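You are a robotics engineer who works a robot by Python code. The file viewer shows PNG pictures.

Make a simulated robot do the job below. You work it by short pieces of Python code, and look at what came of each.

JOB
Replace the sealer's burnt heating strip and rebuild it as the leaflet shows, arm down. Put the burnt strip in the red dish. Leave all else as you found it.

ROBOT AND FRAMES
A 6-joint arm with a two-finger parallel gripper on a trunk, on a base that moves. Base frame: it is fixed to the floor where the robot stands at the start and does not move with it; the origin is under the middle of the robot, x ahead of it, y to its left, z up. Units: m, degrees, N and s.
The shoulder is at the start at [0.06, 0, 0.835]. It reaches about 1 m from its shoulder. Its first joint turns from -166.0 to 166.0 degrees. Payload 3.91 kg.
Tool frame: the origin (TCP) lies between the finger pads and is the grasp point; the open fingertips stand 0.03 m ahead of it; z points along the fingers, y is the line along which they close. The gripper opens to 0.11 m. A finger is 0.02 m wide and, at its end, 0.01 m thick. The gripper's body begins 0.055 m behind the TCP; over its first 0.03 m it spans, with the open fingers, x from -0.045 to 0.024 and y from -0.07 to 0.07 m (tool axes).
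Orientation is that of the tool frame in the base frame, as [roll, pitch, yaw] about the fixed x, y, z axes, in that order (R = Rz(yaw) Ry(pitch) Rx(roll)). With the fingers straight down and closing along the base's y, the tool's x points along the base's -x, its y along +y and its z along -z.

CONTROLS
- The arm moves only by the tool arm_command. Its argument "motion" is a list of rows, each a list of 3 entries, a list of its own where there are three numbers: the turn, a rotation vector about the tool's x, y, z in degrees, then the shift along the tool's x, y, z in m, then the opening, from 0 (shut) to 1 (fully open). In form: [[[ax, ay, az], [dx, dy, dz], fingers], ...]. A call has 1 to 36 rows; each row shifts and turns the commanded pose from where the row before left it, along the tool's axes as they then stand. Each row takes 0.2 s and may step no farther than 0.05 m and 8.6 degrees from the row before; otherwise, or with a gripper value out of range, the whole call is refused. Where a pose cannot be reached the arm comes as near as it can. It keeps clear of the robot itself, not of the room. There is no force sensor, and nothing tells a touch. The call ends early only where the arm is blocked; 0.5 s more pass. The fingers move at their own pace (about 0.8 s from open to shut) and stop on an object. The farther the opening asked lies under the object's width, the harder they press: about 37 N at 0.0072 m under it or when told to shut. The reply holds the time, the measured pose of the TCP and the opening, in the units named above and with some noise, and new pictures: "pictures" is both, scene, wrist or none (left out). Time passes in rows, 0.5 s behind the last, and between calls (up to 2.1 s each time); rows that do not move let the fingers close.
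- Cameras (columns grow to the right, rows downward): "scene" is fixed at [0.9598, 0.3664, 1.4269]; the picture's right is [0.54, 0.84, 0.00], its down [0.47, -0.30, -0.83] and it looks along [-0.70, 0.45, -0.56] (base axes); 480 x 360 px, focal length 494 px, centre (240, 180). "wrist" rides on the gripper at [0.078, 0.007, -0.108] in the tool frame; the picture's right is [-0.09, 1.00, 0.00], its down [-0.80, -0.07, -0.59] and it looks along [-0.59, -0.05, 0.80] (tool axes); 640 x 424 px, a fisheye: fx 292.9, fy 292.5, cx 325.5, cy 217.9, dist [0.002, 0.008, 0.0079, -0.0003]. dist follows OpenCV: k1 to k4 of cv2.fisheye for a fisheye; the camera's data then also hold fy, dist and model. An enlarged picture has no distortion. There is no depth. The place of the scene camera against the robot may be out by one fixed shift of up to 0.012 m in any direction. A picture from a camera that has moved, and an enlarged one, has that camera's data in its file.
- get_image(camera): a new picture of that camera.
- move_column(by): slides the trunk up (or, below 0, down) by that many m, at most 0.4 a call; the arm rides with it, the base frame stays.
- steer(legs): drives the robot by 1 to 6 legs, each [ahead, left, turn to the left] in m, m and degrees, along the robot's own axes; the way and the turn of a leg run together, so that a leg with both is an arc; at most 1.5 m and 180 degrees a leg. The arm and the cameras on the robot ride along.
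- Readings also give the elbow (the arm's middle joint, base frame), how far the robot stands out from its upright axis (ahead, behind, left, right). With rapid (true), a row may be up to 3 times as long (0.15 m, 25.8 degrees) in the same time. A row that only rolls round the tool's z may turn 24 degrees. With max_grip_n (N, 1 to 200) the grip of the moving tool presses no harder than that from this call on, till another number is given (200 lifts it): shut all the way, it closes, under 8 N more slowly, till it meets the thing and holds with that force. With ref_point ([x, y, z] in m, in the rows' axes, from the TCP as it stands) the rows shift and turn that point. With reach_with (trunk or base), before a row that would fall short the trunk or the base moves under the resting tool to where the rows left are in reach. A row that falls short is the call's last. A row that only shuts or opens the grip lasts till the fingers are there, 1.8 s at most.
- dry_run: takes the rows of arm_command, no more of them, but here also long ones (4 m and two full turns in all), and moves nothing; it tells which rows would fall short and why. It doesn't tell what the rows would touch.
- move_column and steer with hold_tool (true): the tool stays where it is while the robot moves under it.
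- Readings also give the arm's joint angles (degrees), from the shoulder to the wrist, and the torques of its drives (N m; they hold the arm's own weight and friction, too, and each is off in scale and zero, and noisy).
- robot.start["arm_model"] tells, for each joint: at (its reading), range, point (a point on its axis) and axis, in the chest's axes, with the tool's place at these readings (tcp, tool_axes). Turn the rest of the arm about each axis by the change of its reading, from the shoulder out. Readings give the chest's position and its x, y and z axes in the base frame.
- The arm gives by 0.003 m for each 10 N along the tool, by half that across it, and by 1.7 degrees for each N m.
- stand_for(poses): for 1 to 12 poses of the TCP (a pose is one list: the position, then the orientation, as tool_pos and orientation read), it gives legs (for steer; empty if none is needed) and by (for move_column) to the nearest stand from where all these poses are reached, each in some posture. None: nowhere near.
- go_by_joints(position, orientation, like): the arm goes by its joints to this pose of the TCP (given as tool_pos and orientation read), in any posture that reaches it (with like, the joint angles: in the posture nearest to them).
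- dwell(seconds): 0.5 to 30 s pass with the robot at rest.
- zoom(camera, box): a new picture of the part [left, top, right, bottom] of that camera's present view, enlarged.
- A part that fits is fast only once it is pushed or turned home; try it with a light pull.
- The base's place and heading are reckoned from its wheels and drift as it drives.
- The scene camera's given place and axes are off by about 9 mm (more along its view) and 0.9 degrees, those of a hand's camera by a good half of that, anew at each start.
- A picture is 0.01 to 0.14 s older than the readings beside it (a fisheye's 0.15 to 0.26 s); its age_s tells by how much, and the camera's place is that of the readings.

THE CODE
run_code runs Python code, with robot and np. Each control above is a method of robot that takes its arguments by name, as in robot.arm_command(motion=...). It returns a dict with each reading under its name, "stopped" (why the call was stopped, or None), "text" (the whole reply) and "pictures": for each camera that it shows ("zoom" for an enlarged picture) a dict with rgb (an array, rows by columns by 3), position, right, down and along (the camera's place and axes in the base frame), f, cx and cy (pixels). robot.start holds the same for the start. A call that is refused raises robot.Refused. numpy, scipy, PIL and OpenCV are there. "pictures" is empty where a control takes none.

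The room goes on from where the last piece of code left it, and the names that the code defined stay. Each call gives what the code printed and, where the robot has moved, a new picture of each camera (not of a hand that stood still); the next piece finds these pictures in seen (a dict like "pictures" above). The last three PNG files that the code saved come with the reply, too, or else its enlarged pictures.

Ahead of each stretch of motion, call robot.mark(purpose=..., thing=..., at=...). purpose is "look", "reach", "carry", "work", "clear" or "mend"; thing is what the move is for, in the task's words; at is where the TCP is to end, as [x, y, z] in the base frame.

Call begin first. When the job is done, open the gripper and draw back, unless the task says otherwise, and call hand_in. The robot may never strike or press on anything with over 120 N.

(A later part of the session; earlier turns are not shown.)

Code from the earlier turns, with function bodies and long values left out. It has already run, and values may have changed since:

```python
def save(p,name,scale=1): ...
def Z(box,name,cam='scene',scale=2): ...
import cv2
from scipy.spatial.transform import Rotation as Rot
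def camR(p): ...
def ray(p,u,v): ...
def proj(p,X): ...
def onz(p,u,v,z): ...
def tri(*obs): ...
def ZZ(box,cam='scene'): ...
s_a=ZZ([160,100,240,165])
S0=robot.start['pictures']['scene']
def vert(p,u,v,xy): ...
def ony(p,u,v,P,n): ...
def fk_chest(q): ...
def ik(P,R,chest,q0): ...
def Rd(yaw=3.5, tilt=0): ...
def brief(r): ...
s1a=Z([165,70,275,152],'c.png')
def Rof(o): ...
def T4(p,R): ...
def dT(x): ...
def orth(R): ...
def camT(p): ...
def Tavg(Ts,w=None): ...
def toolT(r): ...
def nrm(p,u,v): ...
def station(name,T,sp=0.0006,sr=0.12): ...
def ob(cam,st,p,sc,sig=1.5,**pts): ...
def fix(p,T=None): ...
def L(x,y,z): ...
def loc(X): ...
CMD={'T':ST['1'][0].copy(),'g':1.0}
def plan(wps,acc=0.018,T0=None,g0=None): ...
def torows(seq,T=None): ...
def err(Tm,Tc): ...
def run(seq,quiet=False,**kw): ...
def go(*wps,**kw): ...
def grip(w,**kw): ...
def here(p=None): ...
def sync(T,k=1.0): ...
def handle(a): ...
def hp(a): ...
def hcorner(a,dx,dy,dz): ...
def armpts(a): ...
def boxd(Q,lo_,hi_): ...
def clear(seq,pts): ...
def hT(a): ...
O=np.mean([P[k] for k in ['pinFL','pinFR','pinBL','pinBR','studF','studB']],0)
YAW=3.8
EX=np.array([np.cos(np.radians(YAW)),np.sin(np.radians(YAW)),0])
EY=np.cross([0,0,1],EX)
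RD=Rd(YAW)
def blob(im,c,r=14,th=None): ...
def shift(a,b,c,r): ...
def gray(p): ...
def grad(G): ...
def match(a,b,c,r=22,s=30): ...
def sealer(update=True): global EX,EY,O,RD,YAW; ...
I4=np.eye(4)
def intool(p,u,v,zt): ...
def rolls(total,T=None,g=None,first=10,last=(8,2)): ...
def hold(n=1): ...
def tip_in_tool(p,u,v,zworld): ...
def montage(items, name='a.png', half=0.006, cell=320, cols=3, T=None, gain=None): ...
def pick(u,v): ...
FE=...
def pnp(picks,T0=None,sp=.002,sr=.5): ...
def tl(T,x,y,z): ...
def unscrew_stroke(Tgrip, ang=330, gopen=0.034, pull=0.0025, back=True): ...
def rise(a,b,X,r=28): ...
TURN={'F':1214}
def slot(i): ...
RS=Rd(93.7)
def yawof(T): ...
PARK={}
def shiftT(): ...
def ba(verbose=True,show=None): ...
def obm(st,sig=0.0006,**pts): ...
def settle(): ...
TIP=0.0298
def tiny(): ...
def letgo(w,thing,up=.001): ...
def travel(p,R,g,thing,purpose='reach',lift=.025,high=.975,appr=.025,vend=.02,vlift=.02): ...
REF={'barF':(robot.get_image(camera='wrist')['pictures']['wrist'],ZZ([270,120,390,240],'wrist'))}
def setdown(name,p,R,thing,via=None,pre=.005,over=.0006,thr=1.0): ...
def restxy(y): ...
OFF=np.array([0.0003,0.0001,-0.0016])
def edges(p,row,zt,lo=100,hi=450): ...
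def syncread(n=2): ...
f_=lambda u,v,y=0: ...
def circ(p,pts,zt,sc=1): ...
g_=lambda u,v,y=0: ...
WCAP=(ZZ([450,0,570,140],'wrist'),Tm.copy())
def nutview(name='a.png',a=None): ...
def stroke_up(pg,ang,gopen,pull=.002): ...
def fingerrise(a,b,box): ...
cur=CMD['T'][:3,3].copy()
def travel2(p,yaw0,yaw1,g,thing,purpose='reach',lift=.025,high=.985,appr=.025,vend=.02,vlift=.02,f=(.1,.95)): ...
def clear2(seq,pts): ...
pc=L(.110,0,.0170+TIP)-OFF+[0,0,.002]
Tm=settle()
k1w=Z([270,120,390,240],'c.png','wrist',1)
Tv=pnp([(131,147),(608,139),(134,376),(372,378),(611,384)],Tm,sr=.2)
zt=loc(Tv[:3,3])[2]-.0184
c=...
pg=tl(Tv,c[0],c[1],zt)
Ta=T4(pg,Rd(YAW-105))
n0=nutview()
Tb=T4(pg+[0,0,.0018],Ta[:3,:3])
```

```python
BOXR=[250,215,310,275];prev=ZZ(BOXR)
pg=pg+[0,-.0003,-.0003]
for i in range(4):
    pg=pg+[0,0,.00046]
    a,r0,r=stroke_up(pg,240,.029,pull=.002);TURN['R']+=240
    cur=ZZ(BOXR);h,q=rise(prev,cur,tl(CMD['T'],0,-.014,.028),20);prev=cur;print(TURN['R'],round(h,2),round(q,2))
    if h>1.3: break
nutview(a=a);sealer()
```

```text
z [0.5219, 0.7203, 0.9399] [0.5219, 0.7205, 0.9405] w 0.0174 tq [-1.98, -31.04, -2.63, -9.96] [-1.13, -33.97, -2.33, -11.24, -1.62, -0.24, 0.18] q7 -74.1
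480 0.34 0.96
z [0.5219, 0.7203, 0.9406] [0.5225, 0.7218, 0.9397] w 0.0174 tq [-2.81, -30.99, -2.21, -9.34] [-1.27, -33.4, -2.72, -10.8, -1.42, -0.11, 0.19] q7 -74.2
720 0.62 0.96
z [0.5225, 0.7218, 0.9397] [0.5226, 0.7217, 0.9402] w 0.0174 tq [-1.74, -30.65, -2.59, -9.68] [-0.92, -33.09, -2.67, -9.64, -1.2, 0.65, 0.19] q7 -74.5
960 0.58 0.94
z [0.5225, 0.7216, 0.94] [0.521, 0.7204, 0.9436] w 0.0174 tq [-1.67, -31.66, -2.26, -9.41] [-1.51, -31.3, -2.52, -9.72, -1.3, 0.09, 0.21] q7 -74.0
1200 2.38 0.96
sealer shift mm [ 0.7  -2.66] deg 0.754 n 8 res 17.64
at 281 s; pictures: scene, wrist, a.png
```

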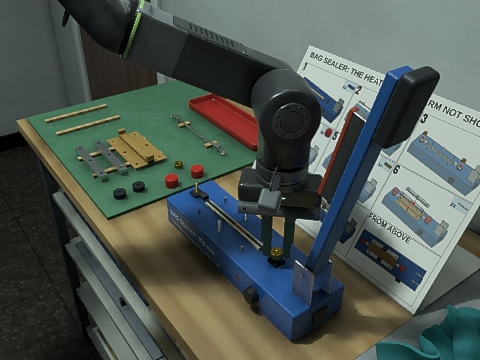

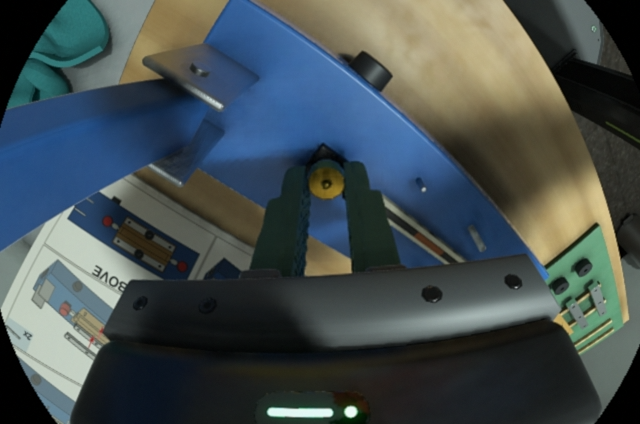

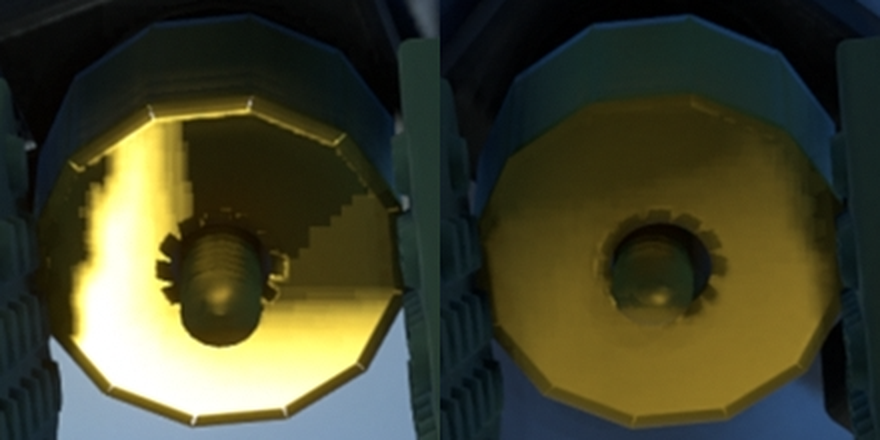

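```python
syncread(2);cur=CMD['T'][:3,3].copy()
setdown('nutR',[0.135,0.785,0.8868],RS,"far brass nut",via=[dict(p=cur+[0,0,.016],v=.007,r=.002),dict(p=cur+[-.004,0,.035],r=.01),dict(p=[.26,.76,cur[2]+.035],R=Rd(105),r=.03)],pre=.005)
k1=Z([250,225,300,275],'b.png',scale=1.5)
d0=fix(ZZ([20,70,280,230]))
# dish corners, from the first enlargement of the same box
for nm,(u,v) in dict(farL=(312,90),farR=(357,76),nearL=(437,170)).items(): print(nm,onz(d0,u,v,.868))
d1=fix(s1a);print('rim',[onz(d1,u/2,v/2,.868) for u,v in [(245,300),(410,209),(440,212),(775,653),(830,650),(915,495)]],'foot',onz(d1,775/2,712/2,.8485))
print('rim height',vert(d1,773/2,654/2,onz(d1,777/2,712/2,.8485)[:2]))
```

```text
t 284.9 rows 15 pos [0.1352, 0.7843, 0.8923] w 0.0174 err mm [ 0.2 -0.7  0.5] deg [0.19 0.11 0.2 ] tq [-0.52, -30.94, -2.4, -8.92, -1.07, -0.09, 0.17]
t 285.8 rows 3 pos [0.1347, 0.7841, 0.8869] w 0.0174 err mm [-0.5 -0.2  0.7] deg [0.04 0.02 0.04] tq [-1.98, -31.27, -2.88, -8.4, -0.97, -0.08, 0.25]
  dtq [-1.5 -0.3 -0.5  0.5  0.1  0.   0.1]
t 286.1 rows 1 pos [0.1346, 0.7841, 0.8869] w 0.0174 err mm [-0.6 -0.2  1.7] deg [0.04 0.02 0.04] tq [-0.41, -29.6, -2.62, -9.15, -0.85, -0.21, 0.17]
  dtq [ 0.1  1.3 -0.2 -0.2  0.2 -0.1  0. ]
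t 286.5 rows 1 pos [0.1347, 0.7842, 0.8869] w 0.0174 err mm [-0.5 -0.1  2.7] deg [-0.06  0.02  0.04] tq [-0.64, -26.14, -2.94, -8.46, -0.7, -0.38, 0.16]
  dtq [-0.1  4.8 -0.5  0.5  0.4 -0.3 -0. ]
farL [-0.1136  0.9014  0.868 ]
farR [-0.1224  0.9797  0.868 ]
nearL [0.1688 0.9245 0.868 ]
rim [array([-0.0924,  0.9023,  0.868 ]), array([-0.1241,  0.9764,  0.868 ]), array([-0.1173,  0.9832,  0.868 ]), array([0.1654, 0.919 , 0.868 ]), array([0.1715, 0.9318, 0.868 ]), array([0.1131, 0.9997, 0.868 ])] foot [0.1628 0.9213 0.8485]
rim height [0.1623 0.9205 0.8657]
at 287 s; pictures: scene, wrist, b.png
```

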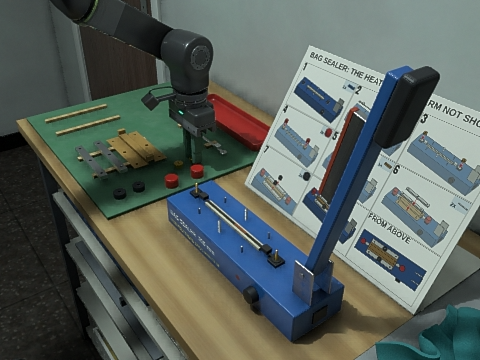

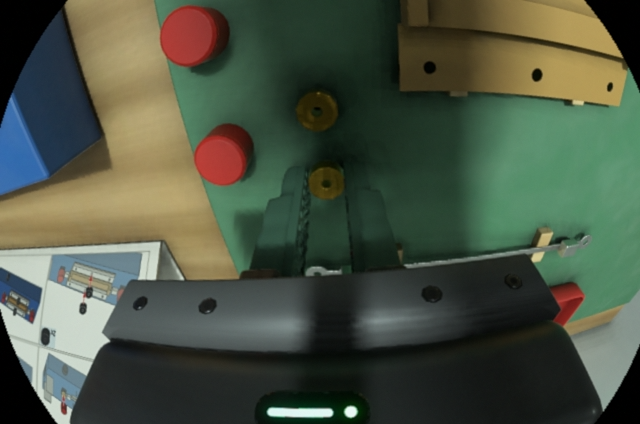

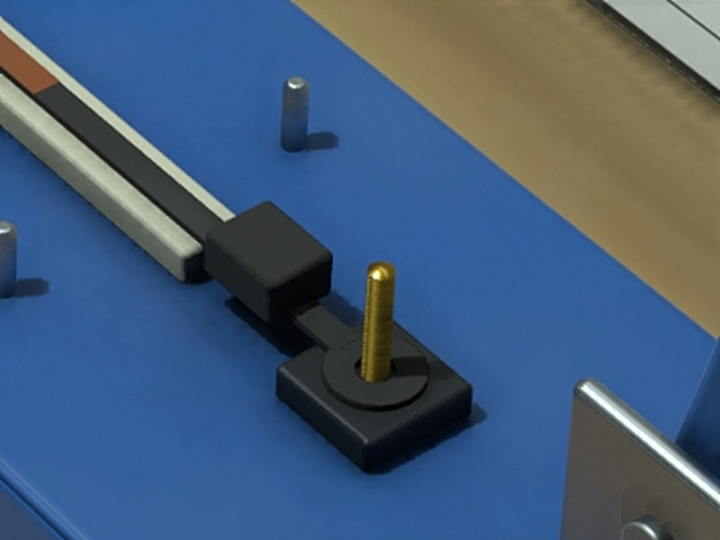

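```python
print('wall',[onz(fix(S0),u,v,.843) for u,v in [(198,76),(272,113)]])
print('leaflet left edge',onz(fix(S0),245,184,.843))
letgo(.029,"far brass nut",up=.0026)
pc=L(.087,0,.009+TIP)-OFF+[0,.001,.001]
travel2(pc,93.7,YAW,.022,"burnt strip",high=.985,appr=.03)
Tm=settle()
montage([('w',L(*FE[k])) for k in ['postR','pinFR','pinBR','studF','studB']]+[('w',L(.087,0,.0123))],T=Tm,cell=240)
k1w=Z([270,120,390,240],'c.png','wrist',1)
```

```text
wall [array([-0.3097,  1.0326,  0.843 ]), array([0.0153, 1.0769, 0.843 ])]
leaflet left edge [0.256  0.8375 0.843 ]
clear 0.041
t 291.5 rows 15 pos [0.4983, 0.7199, 0.9371] w 0.0224 err mm [-0.4 -0.4  0.7] deg [ 0.11 -0.09  0.05] tq [-1.46, -30.45, -2.33, -9.93, -1.12, 0.03, 0.23]
settled err mm [-0.6 -0.2  1.2] deg [ 0.09 -0.01  0.05] tq [-1.07, -30.39, -2.31, -10.01, -1.07, -0.05, 0.16] w 0.0224
at 292 s; pictures: scene, wrist, a.png, c.png
```

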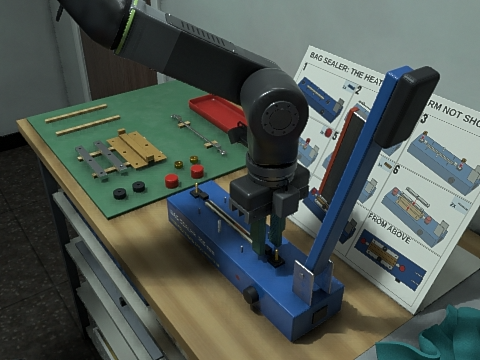

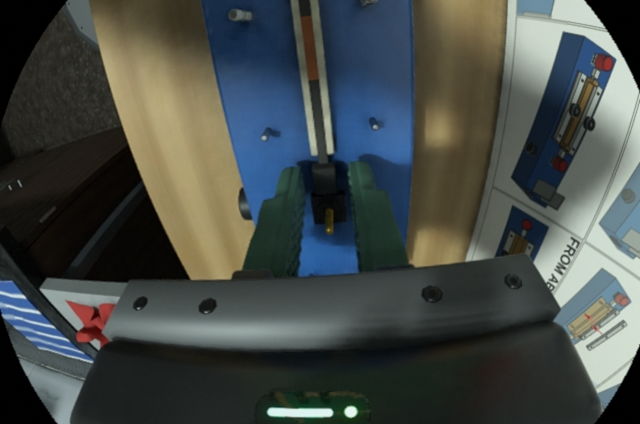

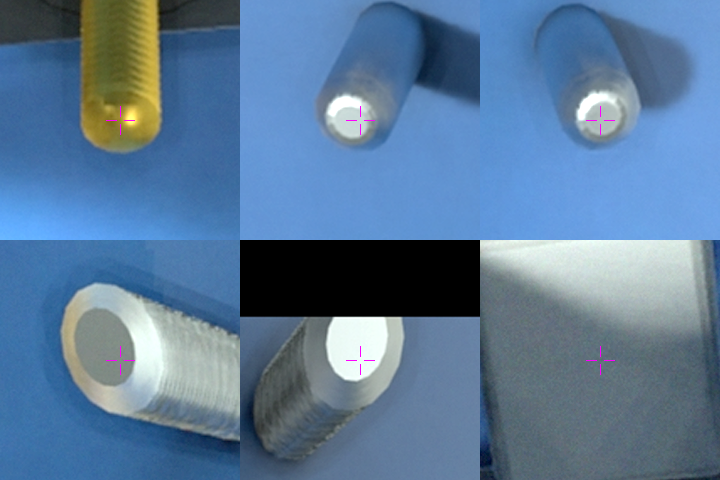

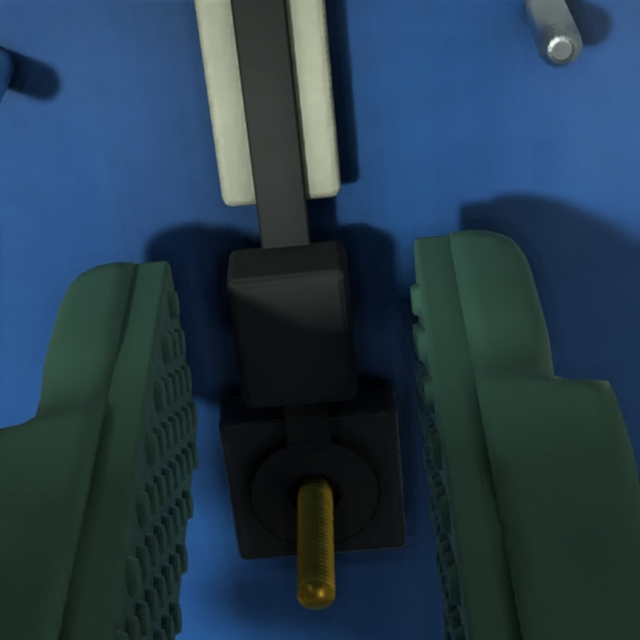

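```python
Tv=pnp([(350,123),(601,119),(104,347),(357,342)],Tm,sr=.2);print('yaw local',yawof(Tv)-YAW)
CMD['T']=Tv.copy()
Ta=T4(L(.087,0,.0055+TIP),RD)
run(plan([dict(p=Ta[:3,3],R=RD,v=.003)])+[(Ta,0)]);Tm=settle()
REF['strip']=(robot.get_image(camera='wrist')['pictures']['wrist'],ZZ([270,140,390,260],'wrist'),ZZ([260,0,380,120],'wrist'),Tm.copy())
REF['ringL']=ZZ([178,172,218,202])
robot.mark(purpose='carry',thing="burnt strip",at=[0.115,0.943,0.886])
r=go(dict(p=Ta[:3,3]+[0,0,.010],v=.003))
k1=Z([178,165,228,205],'b.png',scale=1.5)
```

```text
pnp - cmd: mm [ 0.48  0.17 -1.34] deg [-0.01  0.07 -0.13] res(0.1mm) [0.3 0.3 0.3 0.5]
  tcp loc mm [86.62  0.9  41.23]
yaw local -0.08000419397029734
t 293.3 rows 4 pos [0.4971, 0.7189, 0.9314] w 0.0111 err mm [-1.9 -0.5  1.1] deg [-0.37 -0.33  0.04] tq [-1.85, -29.93, -2.63, -8.92, -1.09, -0.09, 0.2]
settled err mm [-2.2 -0.   1. ] deg [-0.33 -0.34  0.06] tq [-1.22, -29.43, -2.39, -8.88, -0.99, -0.03, 0.22] w 0.0111
t 294.8 rows 4 pos [0.4975, 0.7184, 0.9411] w 0.0111 err mm [-1.5 -1.   0.8] deg [-0.37 -0.33  0.04] tq [-1.74, -31.31, -2.28, -9.78, -1.03, 0.11, 0.19]
at 295 s; pictures: scene, wrist, b.png
```

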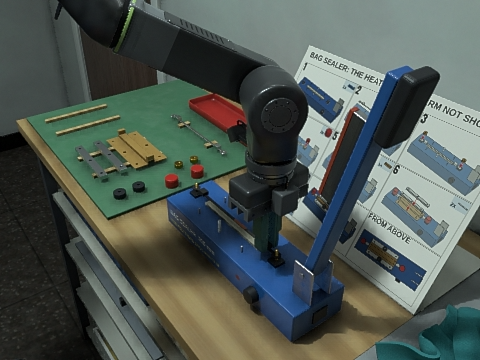

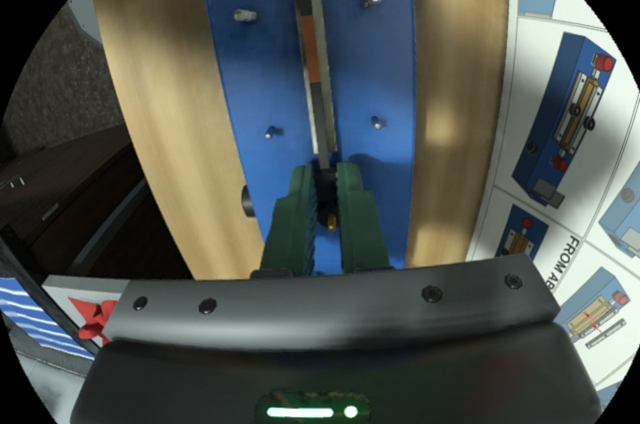

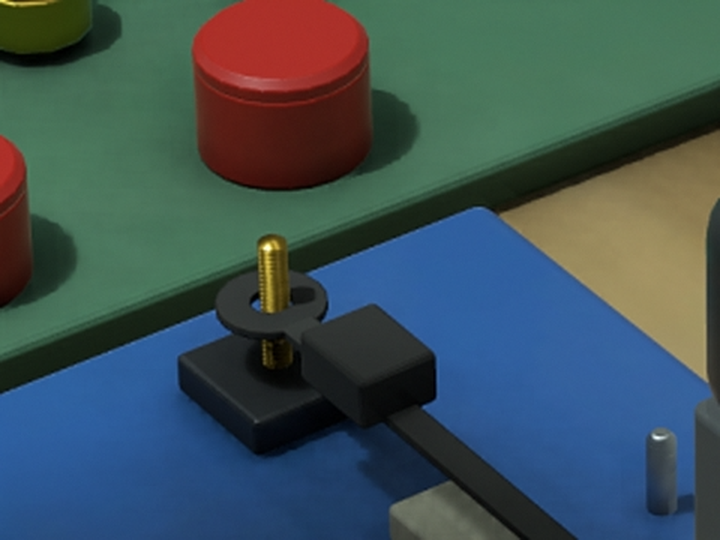

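```python
syncread(2);cur=CMD['T'][:3,3].copy();Rr=Rd(3.7)
pd=np.array([0.113,0.952,0.8825])
seq=plan([dict(p=cur+[0,0,.016],v=.005,r=.002),dict(p=cur+[0,0,.045],r=.015),dict(p=[.15,.745,.98],R=Rr,r=.08),dict(p=[pd[0],pd[1],.935],r=.02),dict(p=pd+[0,0,.022],v=.015)])
print(robot.dry_run(motion=torows(seq+[(T4(pd,Rr),0)]))['text'])
ch=np.array(CMD['r']['chest position']);print(ik(pd,Rr,ch,CMD['r']['joint angles']))
r=run(seq);Tm=settle();print(CMD['r']['joint angles'])
k1=Z([175,75,285,160],'b.png',scale=2)
```

```text
every row is in reach
(array([-101.3398,   81.6062,    0.    ,   12.8668,    0.0105,   85.626 ,   97.6406]), np.float64(4.457052425768552e-14))
t 299.5 rows 18 pos [0.1137, 0.9532, 0.9053] w 0.0111 err mm [0.7 1.2 0.8] deg [ 0.28  0.32 -0.1 ] tq [-0.93, -40.16, -2.55, -10.77, -1.1, -0.15, 0.17]
settled err mm [0.2 1.1 0.8] deg [ 0.26  0.26 -0.11] tq [-1.3, -39.69, -3.11, -11.62, -1.19, -0.03, 0.16] w 0.0111
[-101.2, 79.7, 0.0, 12.9, 0.1, 87.0, 97.6]
at 300 s; pictures: scene, wrist, b.png
```

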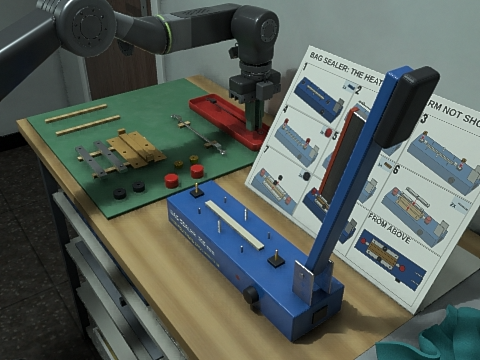

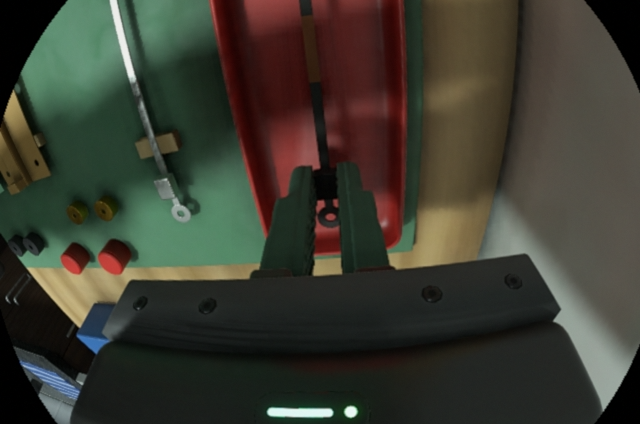

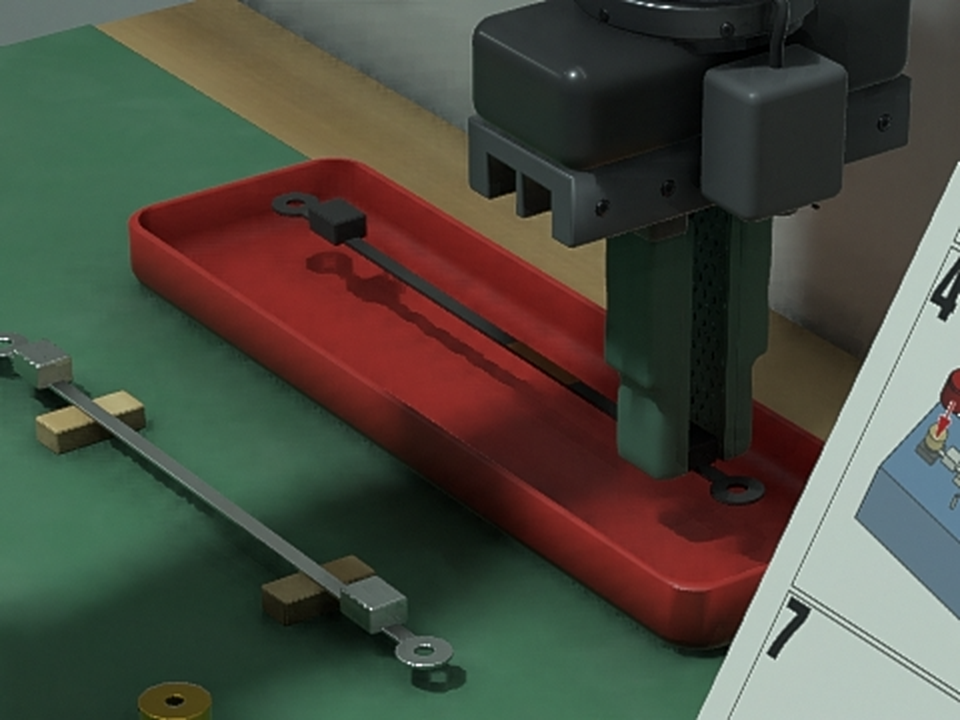

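```python
ks=fix(k1)
print('far ring if level',proj(ks,tl(Tm,.197,0,.0288))*2,'near ring',proj(ks,tl(Tm,-.023,0,.0288))*2)
wz=ZZ([130,130,240,240],'wrist');save(wz,'b.png')
NR,e=tri((fix(WCAP[0],WCAP[1]),180,551),(ks,424/2,650/2));print('new ring R',NR,e)
NL=onz(fix(s_a),189/2,171/2,NR[2]);print('new ring L',NL,np.linalg.norm(NL-NR),np.degrees(np.arctan2(*(NR-NL)[[1,0]])))
WD=(wz,Tm.copy());r0=CMD['r'];CMD['T']=T4(Tm[:3,3],CMD['T'][:3,:3])
q=np.r_[Tm[:2,3],.8835]
r=go(dict(p=q+[0,0,.003],v=.01,r=0),dict(p=q,v=.002));print(np.round(np.array(r['joint torques'])-r0['joint torques'],1))
k1=Z([175,75,285,160],'c.png',scale=1.5)
```

```text
far ring if level [[291.4173 201.1189]] near ring [[731.8394 482.3366]]
new ring R [0.1418 0.8546 0.8581] [0.0008, 0.0008]
new ring L [-0.0779  0.8393  0.8581] 0.22016368337823788 3.9956464481656133
t 301.0 rows 4 pos [0.1129, 0.9523, 0.885] w 0.0111 err mm [-0.3 -0.8  1.5] deg [ 0.29  0.22 -0.1 ] tq [-0.83, -40.41, -2.44, -10.76, -1.28, -0.07, 0.17]
[ 0.5 -0.7  0.7  0.9 -0.1 -0.   0. ]
at 301 s; pictures: scene, wrist, b.png, c.png
```

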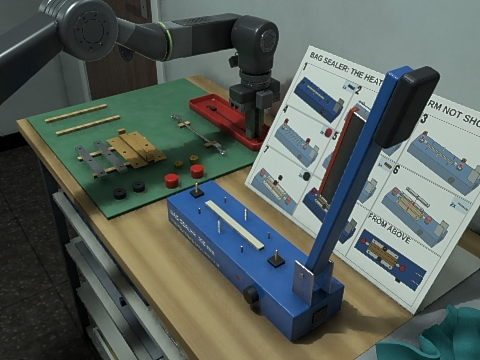

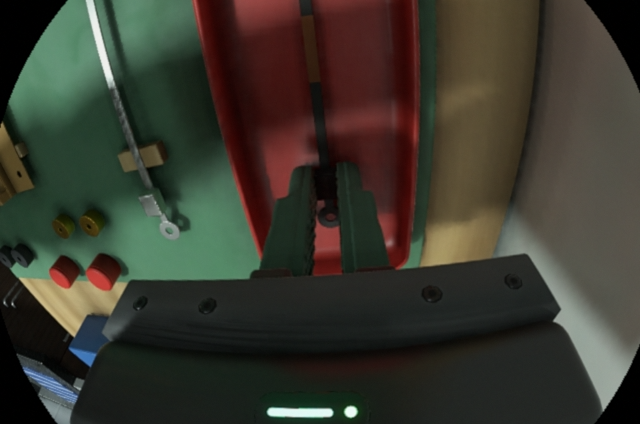

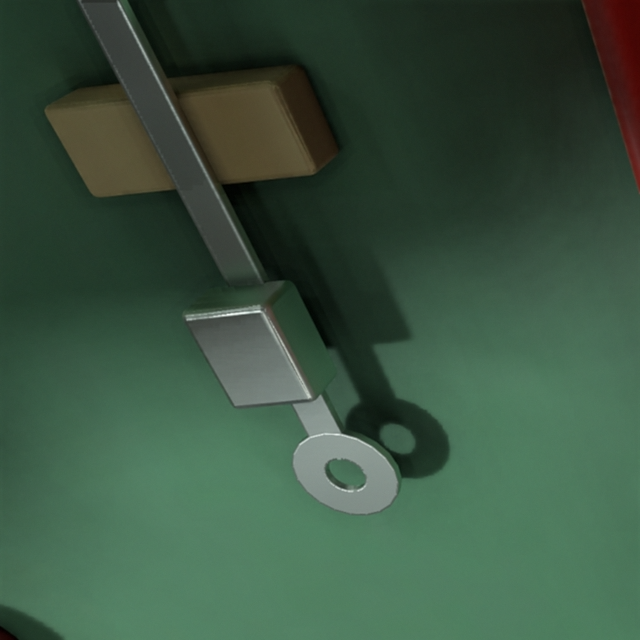

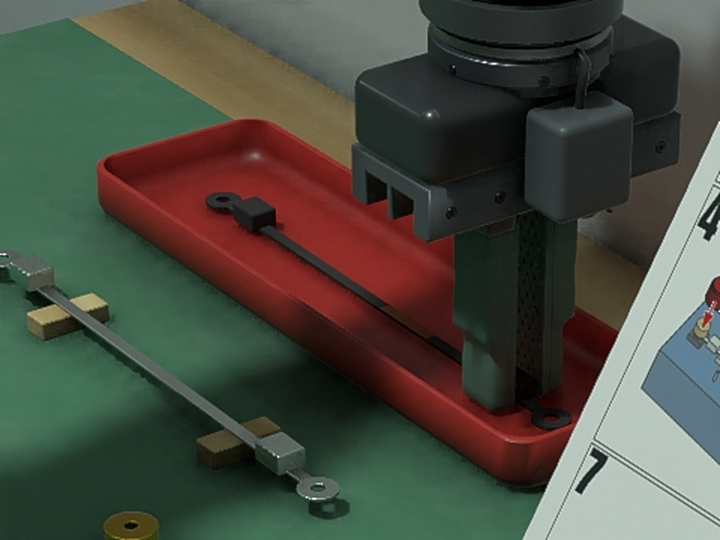

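```python
N2,e=tri((fix(WCAP[0],WCAP[1]),180,551),(fix(*WD),345,473));print('ring by two wrist views',N2,e)
r=go(dict(p=CMD['T'][:3,3]-[0,0,.0018],v=.002))
letgo(.022,"burnt strip",up=0.0)
NY=3.9;nd=np.array([np.cos(np.radians(NY)),np.sin(np.radians(NY)),0])
NRr=(N2+NR)/2;pn=NRr-nd*.023;pn[2]=NRr[2]+TIP+.004
travel(pn,Rd(NY),None,"new strip",lift=.025,high=.935,appr=.02,vend=.012)
Tm=settle()
k1w=Z([270,130,390,250],'c.png','wrist',1);k2w=Z([260,0,380,120],'b.png','wrist',1)
```

```text
ring by two wrist views [0.1411 0.8541 0.8599] [0.0004, 0.0004]
t 301.4 rows 1 pos [0.1129, 0.9523, 0.8845] w 0.0111 err mm [-0.3 -0.8  2.8] deg [ 0.29  0.12 -0.3 ] tq [-2.13, -36.86, -2.93, -10.42, -0.76, -0.16, 0.2]
t 304.2 rows 7 pos [0.1188, 0.8529, 0.8927] w 0.0218 err mm [ 0.3  0.1 -0.1] deg [ 0.2   0.01 -0.5 ] tq [-0.91, -34.83, -2.41, -9.95, -1.1, -0.1, 0.1]
settled err mm [0.5 0.3 0.5] deg [ 0.26 -0.02 -0.44] tq [-1.56, -34.54, -2.49, -10.38, -1.04, 0.03, 0.17] w 0.0218
at 305 s; pictures: scene, wrist, c.png, b.png
```

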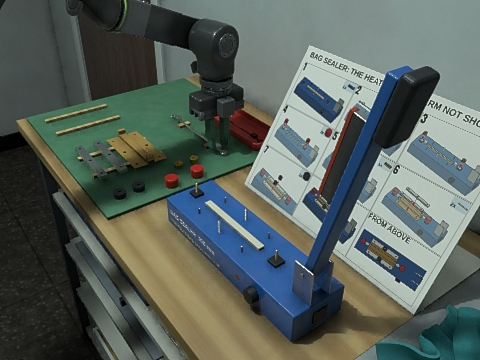

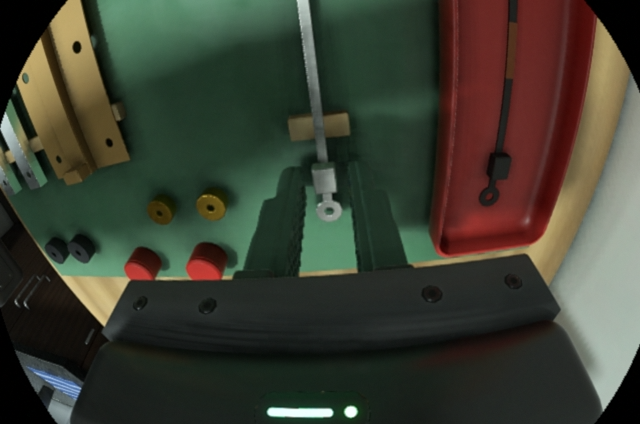

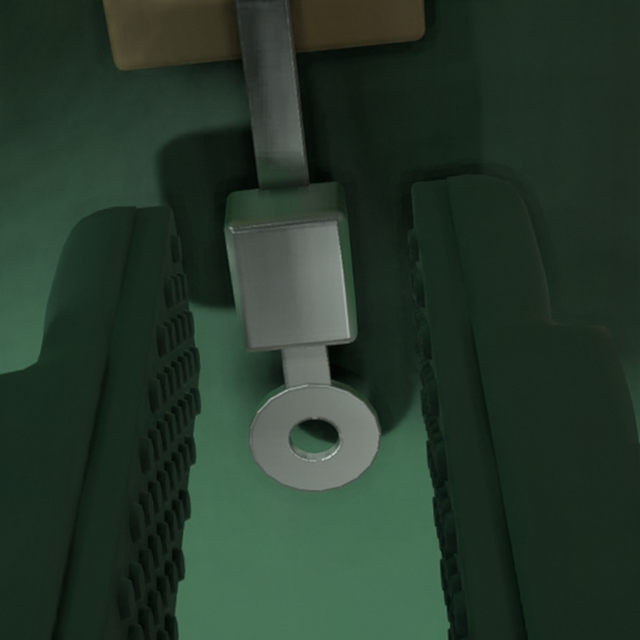

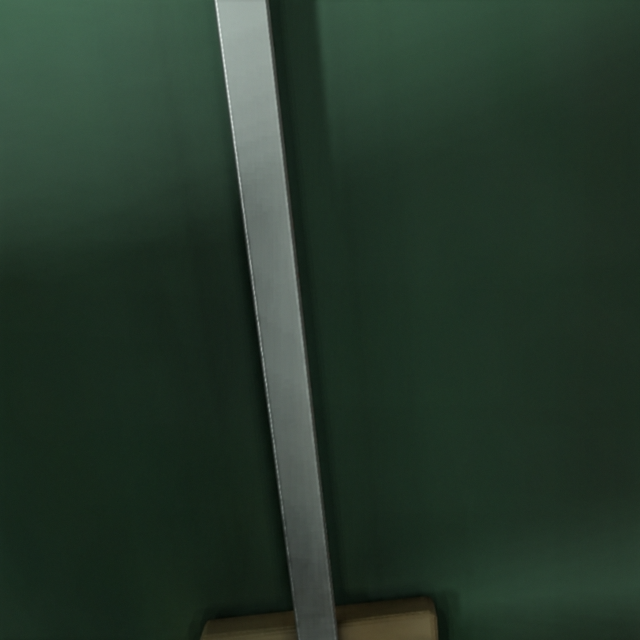

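```python
def stripline(p,zt,rows=(20,150,300,450,560),lo=150,hi=420,sign=1):
    out=[]
    for row in rows:
        G=gray(p)[row-5:row+5].mean(0);d=sign*np.gradient(cv2.GaussianBlur(G[None],(0,0),1)[0]);a=lo+d[lo:hi].argmax();b=lo+d[lo:hi].argmin()
        A,B=onz(fix(p,I4),a,row,zt),onz(fix(p,I4),b,row,zt);out.append([(A[0]+B[0])/2,(A[1]+B[1])/2,abs(A[1]-B[1])])
    out=np.array(out);k=np.polyfit(out[:,0],out[:,1],1);print('strip y at tcp',round(k[1]*1e3,2),'slope deg',round(np.degrees(k[0]),2),'width',(out[:,2]*1e3).round(1),'res',((np.polyval(k,out[:,0])-out[:,1])*1e3).round(2));return k
c=circ(k1w,[(249,440),(381,432),(312,384),(318,490),(268,400),(362,470)],.033)
k=stripline(k2w,.033)
Ta=CMD['T']@T4([c[0]+.023,k[1],.0042],Rot.from_euler('z',k[0]).as_matrix())
robot.mark(purpose='reach',thing="new strip",at=Ta[:3,3].tolist())
run(plan([dict(p=Ta[:3,3],R=Ta[:3,:3],v=.002)])+[(Ta,0)])
robot.mark(purpose='carry',thing="new strip",at=L(.087,0,.0055+TIP).tolist())
syncread(2);cur=CMD['T'][:3,3].copy()
ph=L(.087,0,.0055+TIP+.024)-OFF
seq=plan([dict(p=cur+[0,0,.012],v=.008,r=.002),dict(p=cur+[0,-.005,.075],r=.025),dict(p=[.17,.735,.985],r=.06),dict(p=[ph[0]-.004,ph[1],.985],R=RD,r=.015),dict(p=ph,v=.012)])
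print(clear2(seq,armpts(103)).min())
run(seq);Tm=settle()
montage([('w',L(*FE[k])) for k in ['pinFR','pinBR','studF','studB']]+[('s',L(*FE['postL'])+[0,0,.002]),('s',L(*FE['postR'])+[0,0,.002])],T=Tm,half=.01,cell=300)
k1w=Z([270,140,390,260],'c.png','wrist',1);k2w=ZZ([260,0,380,120],'wrist')
```

```text
circle centre mm [-21.44  -0.66] dia 14.43 res [ 0.07  0.2  -0.07  0.07 -0.04 -0.23]
strip y at tcp -0.89 slope deg -0.39 width [4.6 4.6 4.7 4.7 4.8] res [-0.   -0.03  0.04  0.   -0.02]
t 306.0 rows 4 pos [0.1178, 0.8507, 0.8881] w 0.011 err mm [ 0.8 -1.1 -0.5] deg [ 0.11 -0.19 -0.19] tq [-0.98, -34.27, -2.42, -9.8, -1.04, -0.07, 0.2]
0.041
t 310.1 rows 15 pos [0.5005, 0.7215, 0.9554] w 0.011 err mm [ 1.8  2.2 -0.5] deg [0.2  0.02 0.05] tq [-1.47, -30.16, -2.53, -9.69, -1.16, 0.01, 0.25]
settled err mm [ 1.6  2.1 -0.5] deg [0.2  0.03 0.07] tq [-1.02, -30.42, -1.95, -9.72, -1.09, -0.03, 0.14] w 0.011
at 311 s; pictures: scene, wrist, a.png, c.png
```

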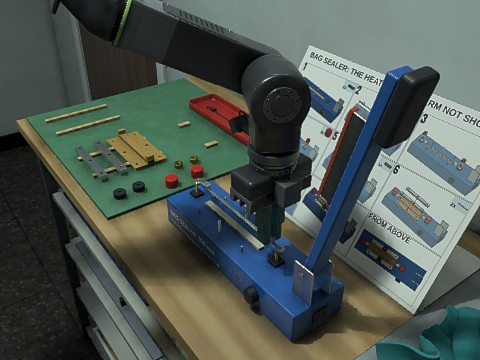

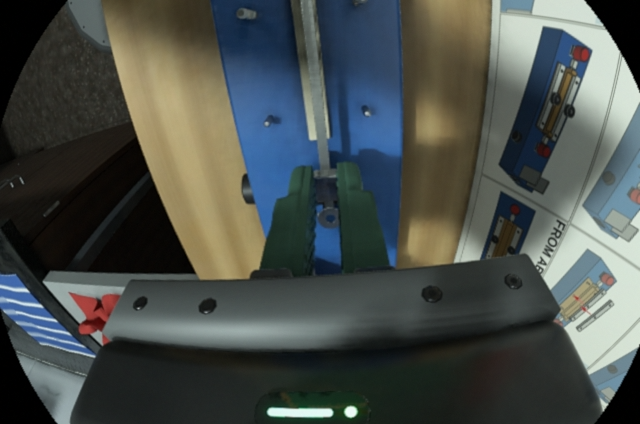

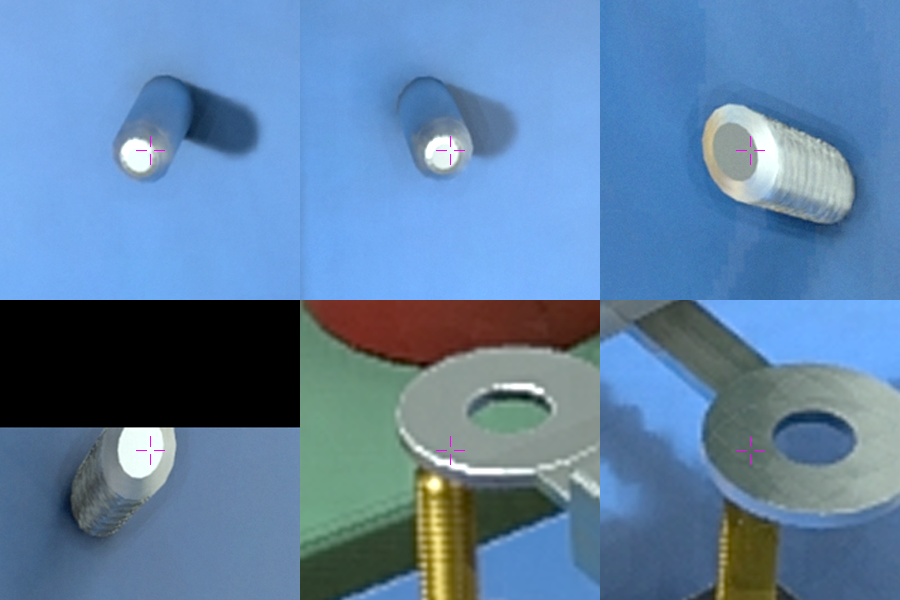

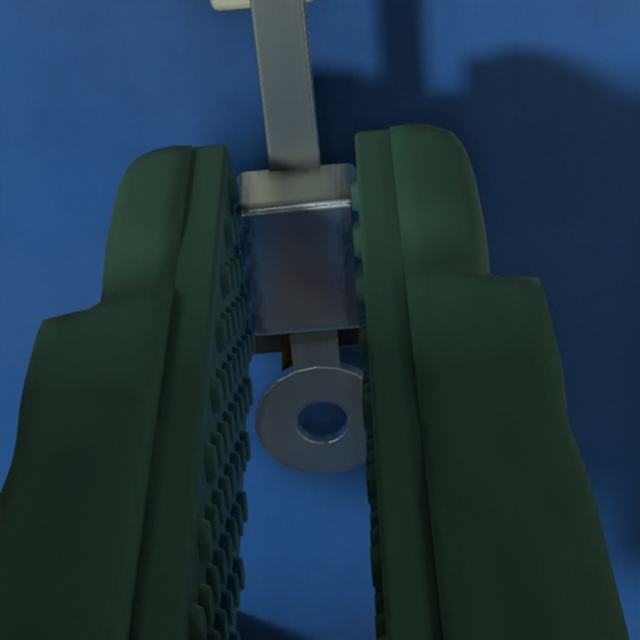

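```python
Tv=pnp([(136,156),(441,154),(736,151),(141,449)],Tm,sr=.2);print('yaw local',yawof(Tv)-YAW)
def sray(u,v):
    cam,X,z,a,b=pick(u,v);return fix(z),a,b
RR,e=tri((fix(k1w,Tv),322,421),sray(814,436));print('ring R',loc(RR)*1e3,e,'in tool',(np.linalg.inv(Tv)@np.r_[RR,1])[:3]*1e3)
o,d=ray(*sray(511,407));t=((RR-o)@EX-.220)/(d@EX);RL=o+t*d;print('ring L',loc(RL)*1e3,'in tool',(np.linalg.inv(Tv)@np.r_[RL,1])[:3]*1e3)
k=stripline(k2w,.0288,rows=(20,100,200,300),lo=200,hi=330)
print('old seated ring L by scene',loc(onz(fix(REF['ringL']),341/1.5,350/1.5,O[2]+.0067))*1e3)
save(k2w,'b.png')
```

```text
pnp - cmd: mm [-0.06  0.64 -0.89] deg [ 0.07 -0.   -0.02] res(0.1mm) [0.7 0.5 0.5 0.2]
  tcp loc mm [88.45  2.52 59.54]
yaw local 0.04984880872746711
ring R [113.2662   2.5708  28.9829] [0.0001, 0.0001] in tool [-24.8149  -0.1168  30.5589]
ring L [-106.7338    2.9039   30.8612] in tool [195.1849   0.4166  28.7077]
strip y at tcp -9.87 slope deg 6.6 width [4.6 4.7 8.6 8.5] res [ 0.12 -0.49  0.64 -0.26]
old seated ring L by scene [-109.9725   -0.4676    6.7   ]
at 311 s; pictures: b.png
```

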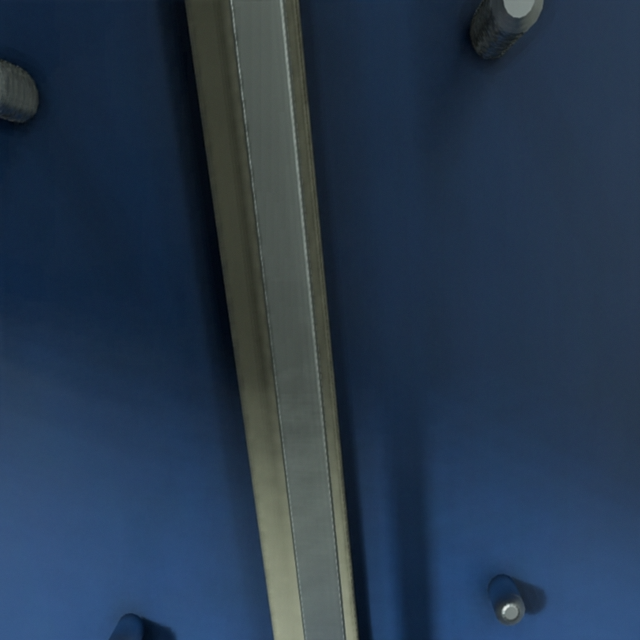

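```python
for row,u in [(20,260),(320,294),(620,321)]: print((onz(fix(k2w,I4),u,row,.0297)[:2]*1e3).round(2),end=' ')
RL=RL+EY*.0003
def align(a,b,A,B):
    u=(b-a)/np.linalg.norm(b-a);v=(B-A)/np.linalg.norm(B-A);ax=np.cross(u,v)
    Q=Rot.from_rotvec(ax/np.linalg.norm(ax)*np.arcsin(np.linalg.norm(ax))).as_matrix();print('turn',np.degrees(Rot.from_matrix(Q).as_rotvec()).round(2))
    return T4((A+B)/2-Q@(a+b)/2,Q)
D=align(RL,RR,L(-.110,.0002,.0275),L(.110,.0002,.0275))
CMD['T']=Tv.copy();Tg=D@Tv
run(plan([dict(p=Tg[:3,3],R=Tg[:3,:3],v=.002)]));Tm=settle()
montage([('s',L(-.110,-.0003,.0275)),('s',L(.110,0,.0275)),('w',L(.110,0,.0275))],T=Tg,half=.009,cell=320)
```

```text
[88.55  0.33] [65.65  0.48] [35.5  -0.17] turn [ 0.04 -0.49  0.16]
t 311.5 rows 3 pos [0.4968, 0.7186, 0.9545] w 0.011 err mm [-0.2 -0.7  1.7] deg [-0.11  0.47  0.33] tq [-1.2, -30.08, -2.47, -10.53, -1.01, 0.14, 0.15]
settled err mm [-0.4 -0.4  1.6] deg [-0.07  0.47  0.33] tq [-0.96, -30.32, -2.32, -9.78, -1.03, 0.0, 0.17] w 0.011
at 312 s; pictures: scene, wrist, a.png
```

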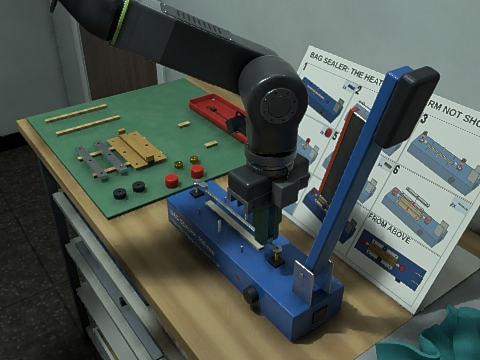

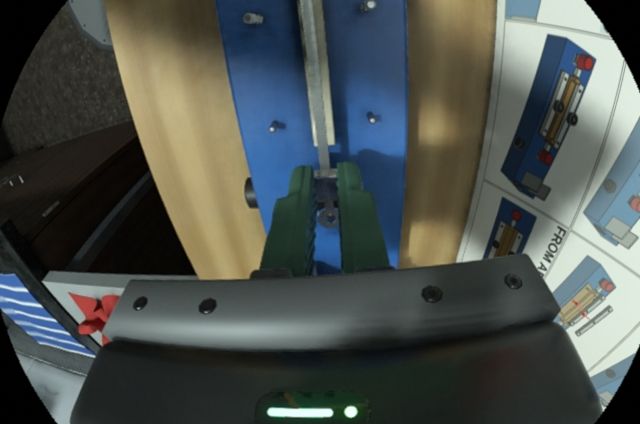

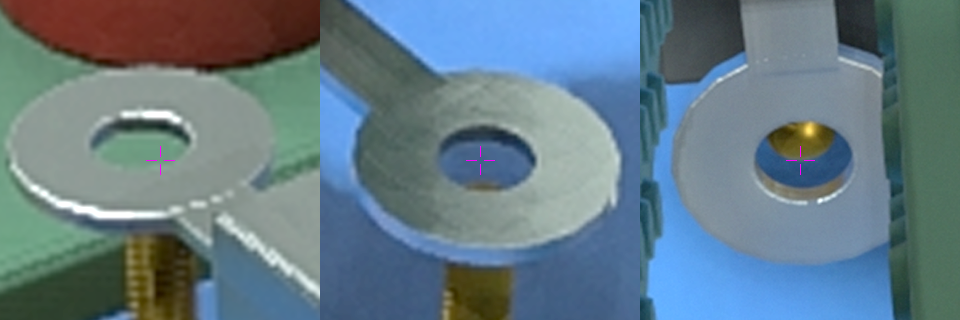

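```python
cam,X,z,a,b=pick(804,162)
RR,e=tri((fix(z,Tg),a,b),sray(487,157));print('ring R',loc(RR)*1e3,e)
o,d=ray(*sray(143,139));t=((RR-o)@EX-.220)/(d@EX);RL=o+t*d+EY*.0003;print('ring L',loc(RL)*1e3)
m=(loc(RR)+loc(RL))/2;sh=-EX*m[0]-EY*m[1];print('shift',sh*1e3)
cur=CMD['T'][:3,3].copy()
r=go(dict(p=cur+sh+[0,0,-.001],v=.001,r=0),dict(p=cur+sh+[0,0,-.009],v=.002));Tm=settle()
montage([('s',L(-.110,-.0003,.020)),('s',L(.110,0,.019)),('w',L(.110,0,.019))],half=.011,cell=320)
```

```text
ring R [110.1272   0.2912  27.6233] [0.0001, 0.0001]
ring L [-109.8728   -1.1172   29.435 ]
shift [-0.1595  0.4016  0.    ]
t 313.4 rows 6 pos [0.4963, 0.7194, 0.9436] w 0.011 err mm [-0.5 -0.3 -0.2] deg [-0.21  0.47  0.33] tq [-1.72, -30.5, -2.52, -9.24, -1.19, -0.07, 0.22]
settled err mm [-1.  -0.4  0.3] deg [-0.13  0.52  0.33] tq [-0.89, -30.57, -2.8, -9.79, -1.08, 0.05, 0.19] w 0.011
at 314 s; pictures: scene, wrist, a.png
```

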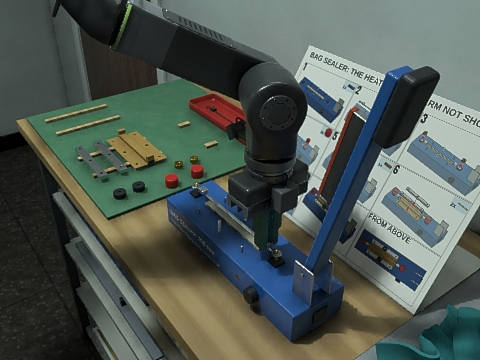

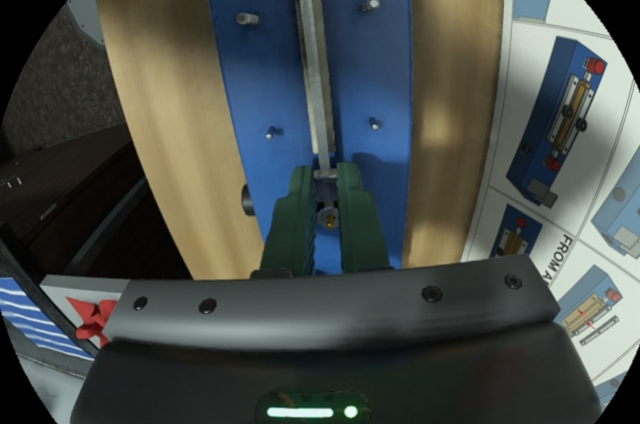

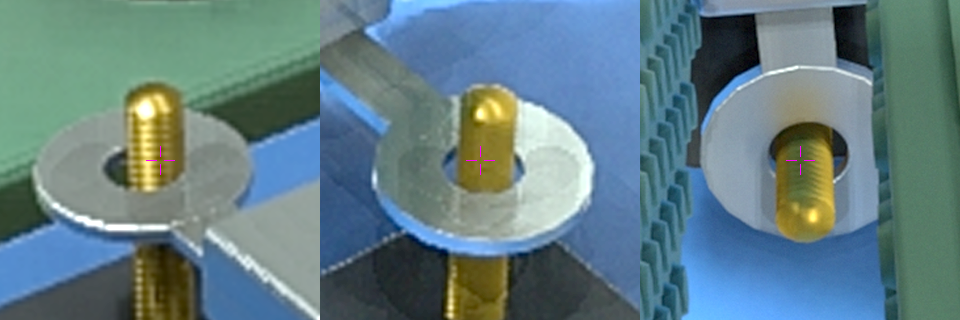

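```python
cur=CMD['T'][:3,3].copy();r0=CMD['r']
r=go(dict(p=cur+[0,0,-.009],v=.004,r=0),dict(p=cur+[0,0,-.0122],v=.002));print(np.round(np.array(r['joint torques'])-r0['joint torques'],1))
montage([('s',L(-.110,-.0003,.0067)),('s',L(.110,0,.0067)),('w',L(.110,0,.0067))],half=.014,cell=320)
```

```text
t 315.2 rows 4 pos [0.4967, 0.7199, 0.9329] w 0.011 err mm [-0.1  0.2  1.3] deg [-0.11  0.47  0.33] tq [-1.76, -30.41, -2.89, -9.15, -1.1, -0.07, 0.16]
[-0.9  0.2 -0.1  0.6 -0.  -0.1 -0. ]
at 315 s; pictures: scene, wrist, a.png
```

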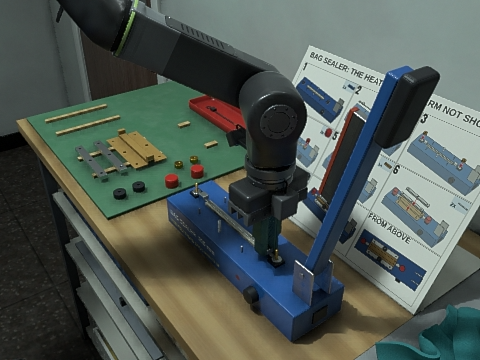

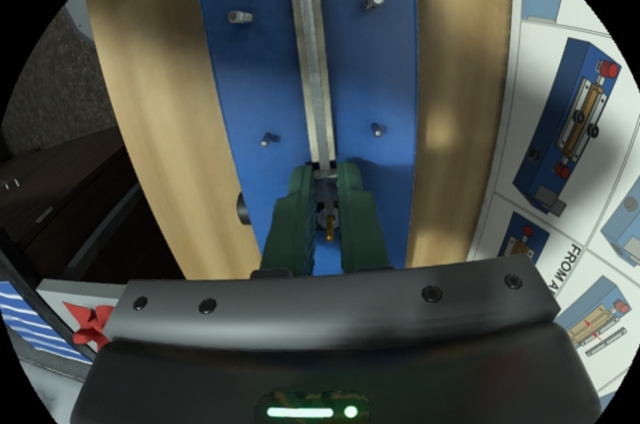

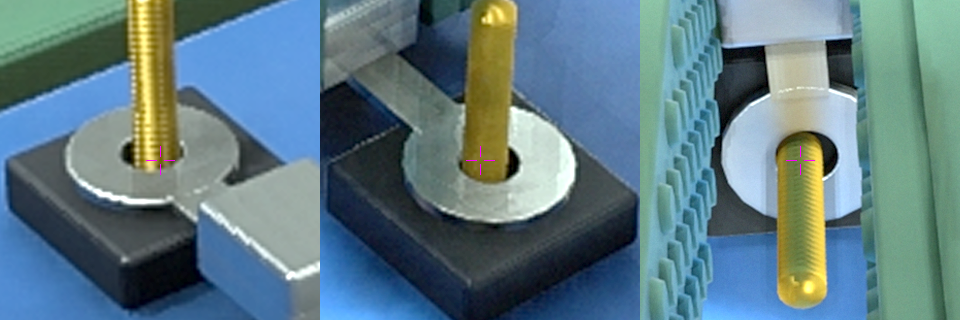

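```python
syncread(2)
letgo(.022,"new strip",up=0.0)
print({k:(v[:3,3].round(4).tolist(),round(yawof(v),1)) for k,v in PARK.items()})
travel2(PARK['nutR'][:3,3]+[0,0,.0005],YAW,93.7,.029,"far brass nut",high=.975,appr=.03,lift=.028)
Tm=settle()
k1w=Z([270,120,390,240],'c.png','wrist',1);k1=Z([185,175,295,275],'b.png',scale=1.5)
```

```text
{'kF': ([0.1745, 0.6014, 0.8803], np.float64(93.5)), 'kB': ([0.1718, 0.6425, 0.881], np.float64(93.3)), 'barF': ([0.0353, 0.5917, 0.8912], np.float64(3.6)), 'barB': ([0.0312, 0.6327, 0.8909], np.float64(3.6)), 'cov': ([0.0298, 0.695, 0.8918], np.float64(3.9)), 'capL': ([0.1878, 0.7058, 0.8843], np.float64(4.5)), 'capR': ([0.1842, 0.7679, 0.8836], np.float64(4.5)), 'nutL': ([0.1366, 0.745, 0.8879], np.float64(93.8)), 'nutR': ([0.1347, 0.7842, 0.8869], np.float64(93.9))}
clear 0.043
t 320.2 rows 16 pos [0.1345, 0.7843, 0.8853] w 0.029 err mm [-0.2  0.1 -2.1] deg [-0.27 -0.42  0.  ] tq [-0.79, -31.09, -2.65, -8.61, -0.99, -0.1, 0.08]
settled err mm [-0.2 -0.1 -2.5] deg [-0.3  -0.41 -0.03] tq [-1.1, -30.99, -2.5, -8.86, -1.03, 0.03, 0.2] w 0.029
at 321 s; pictures: scene, wrist, c.png, b.png
```

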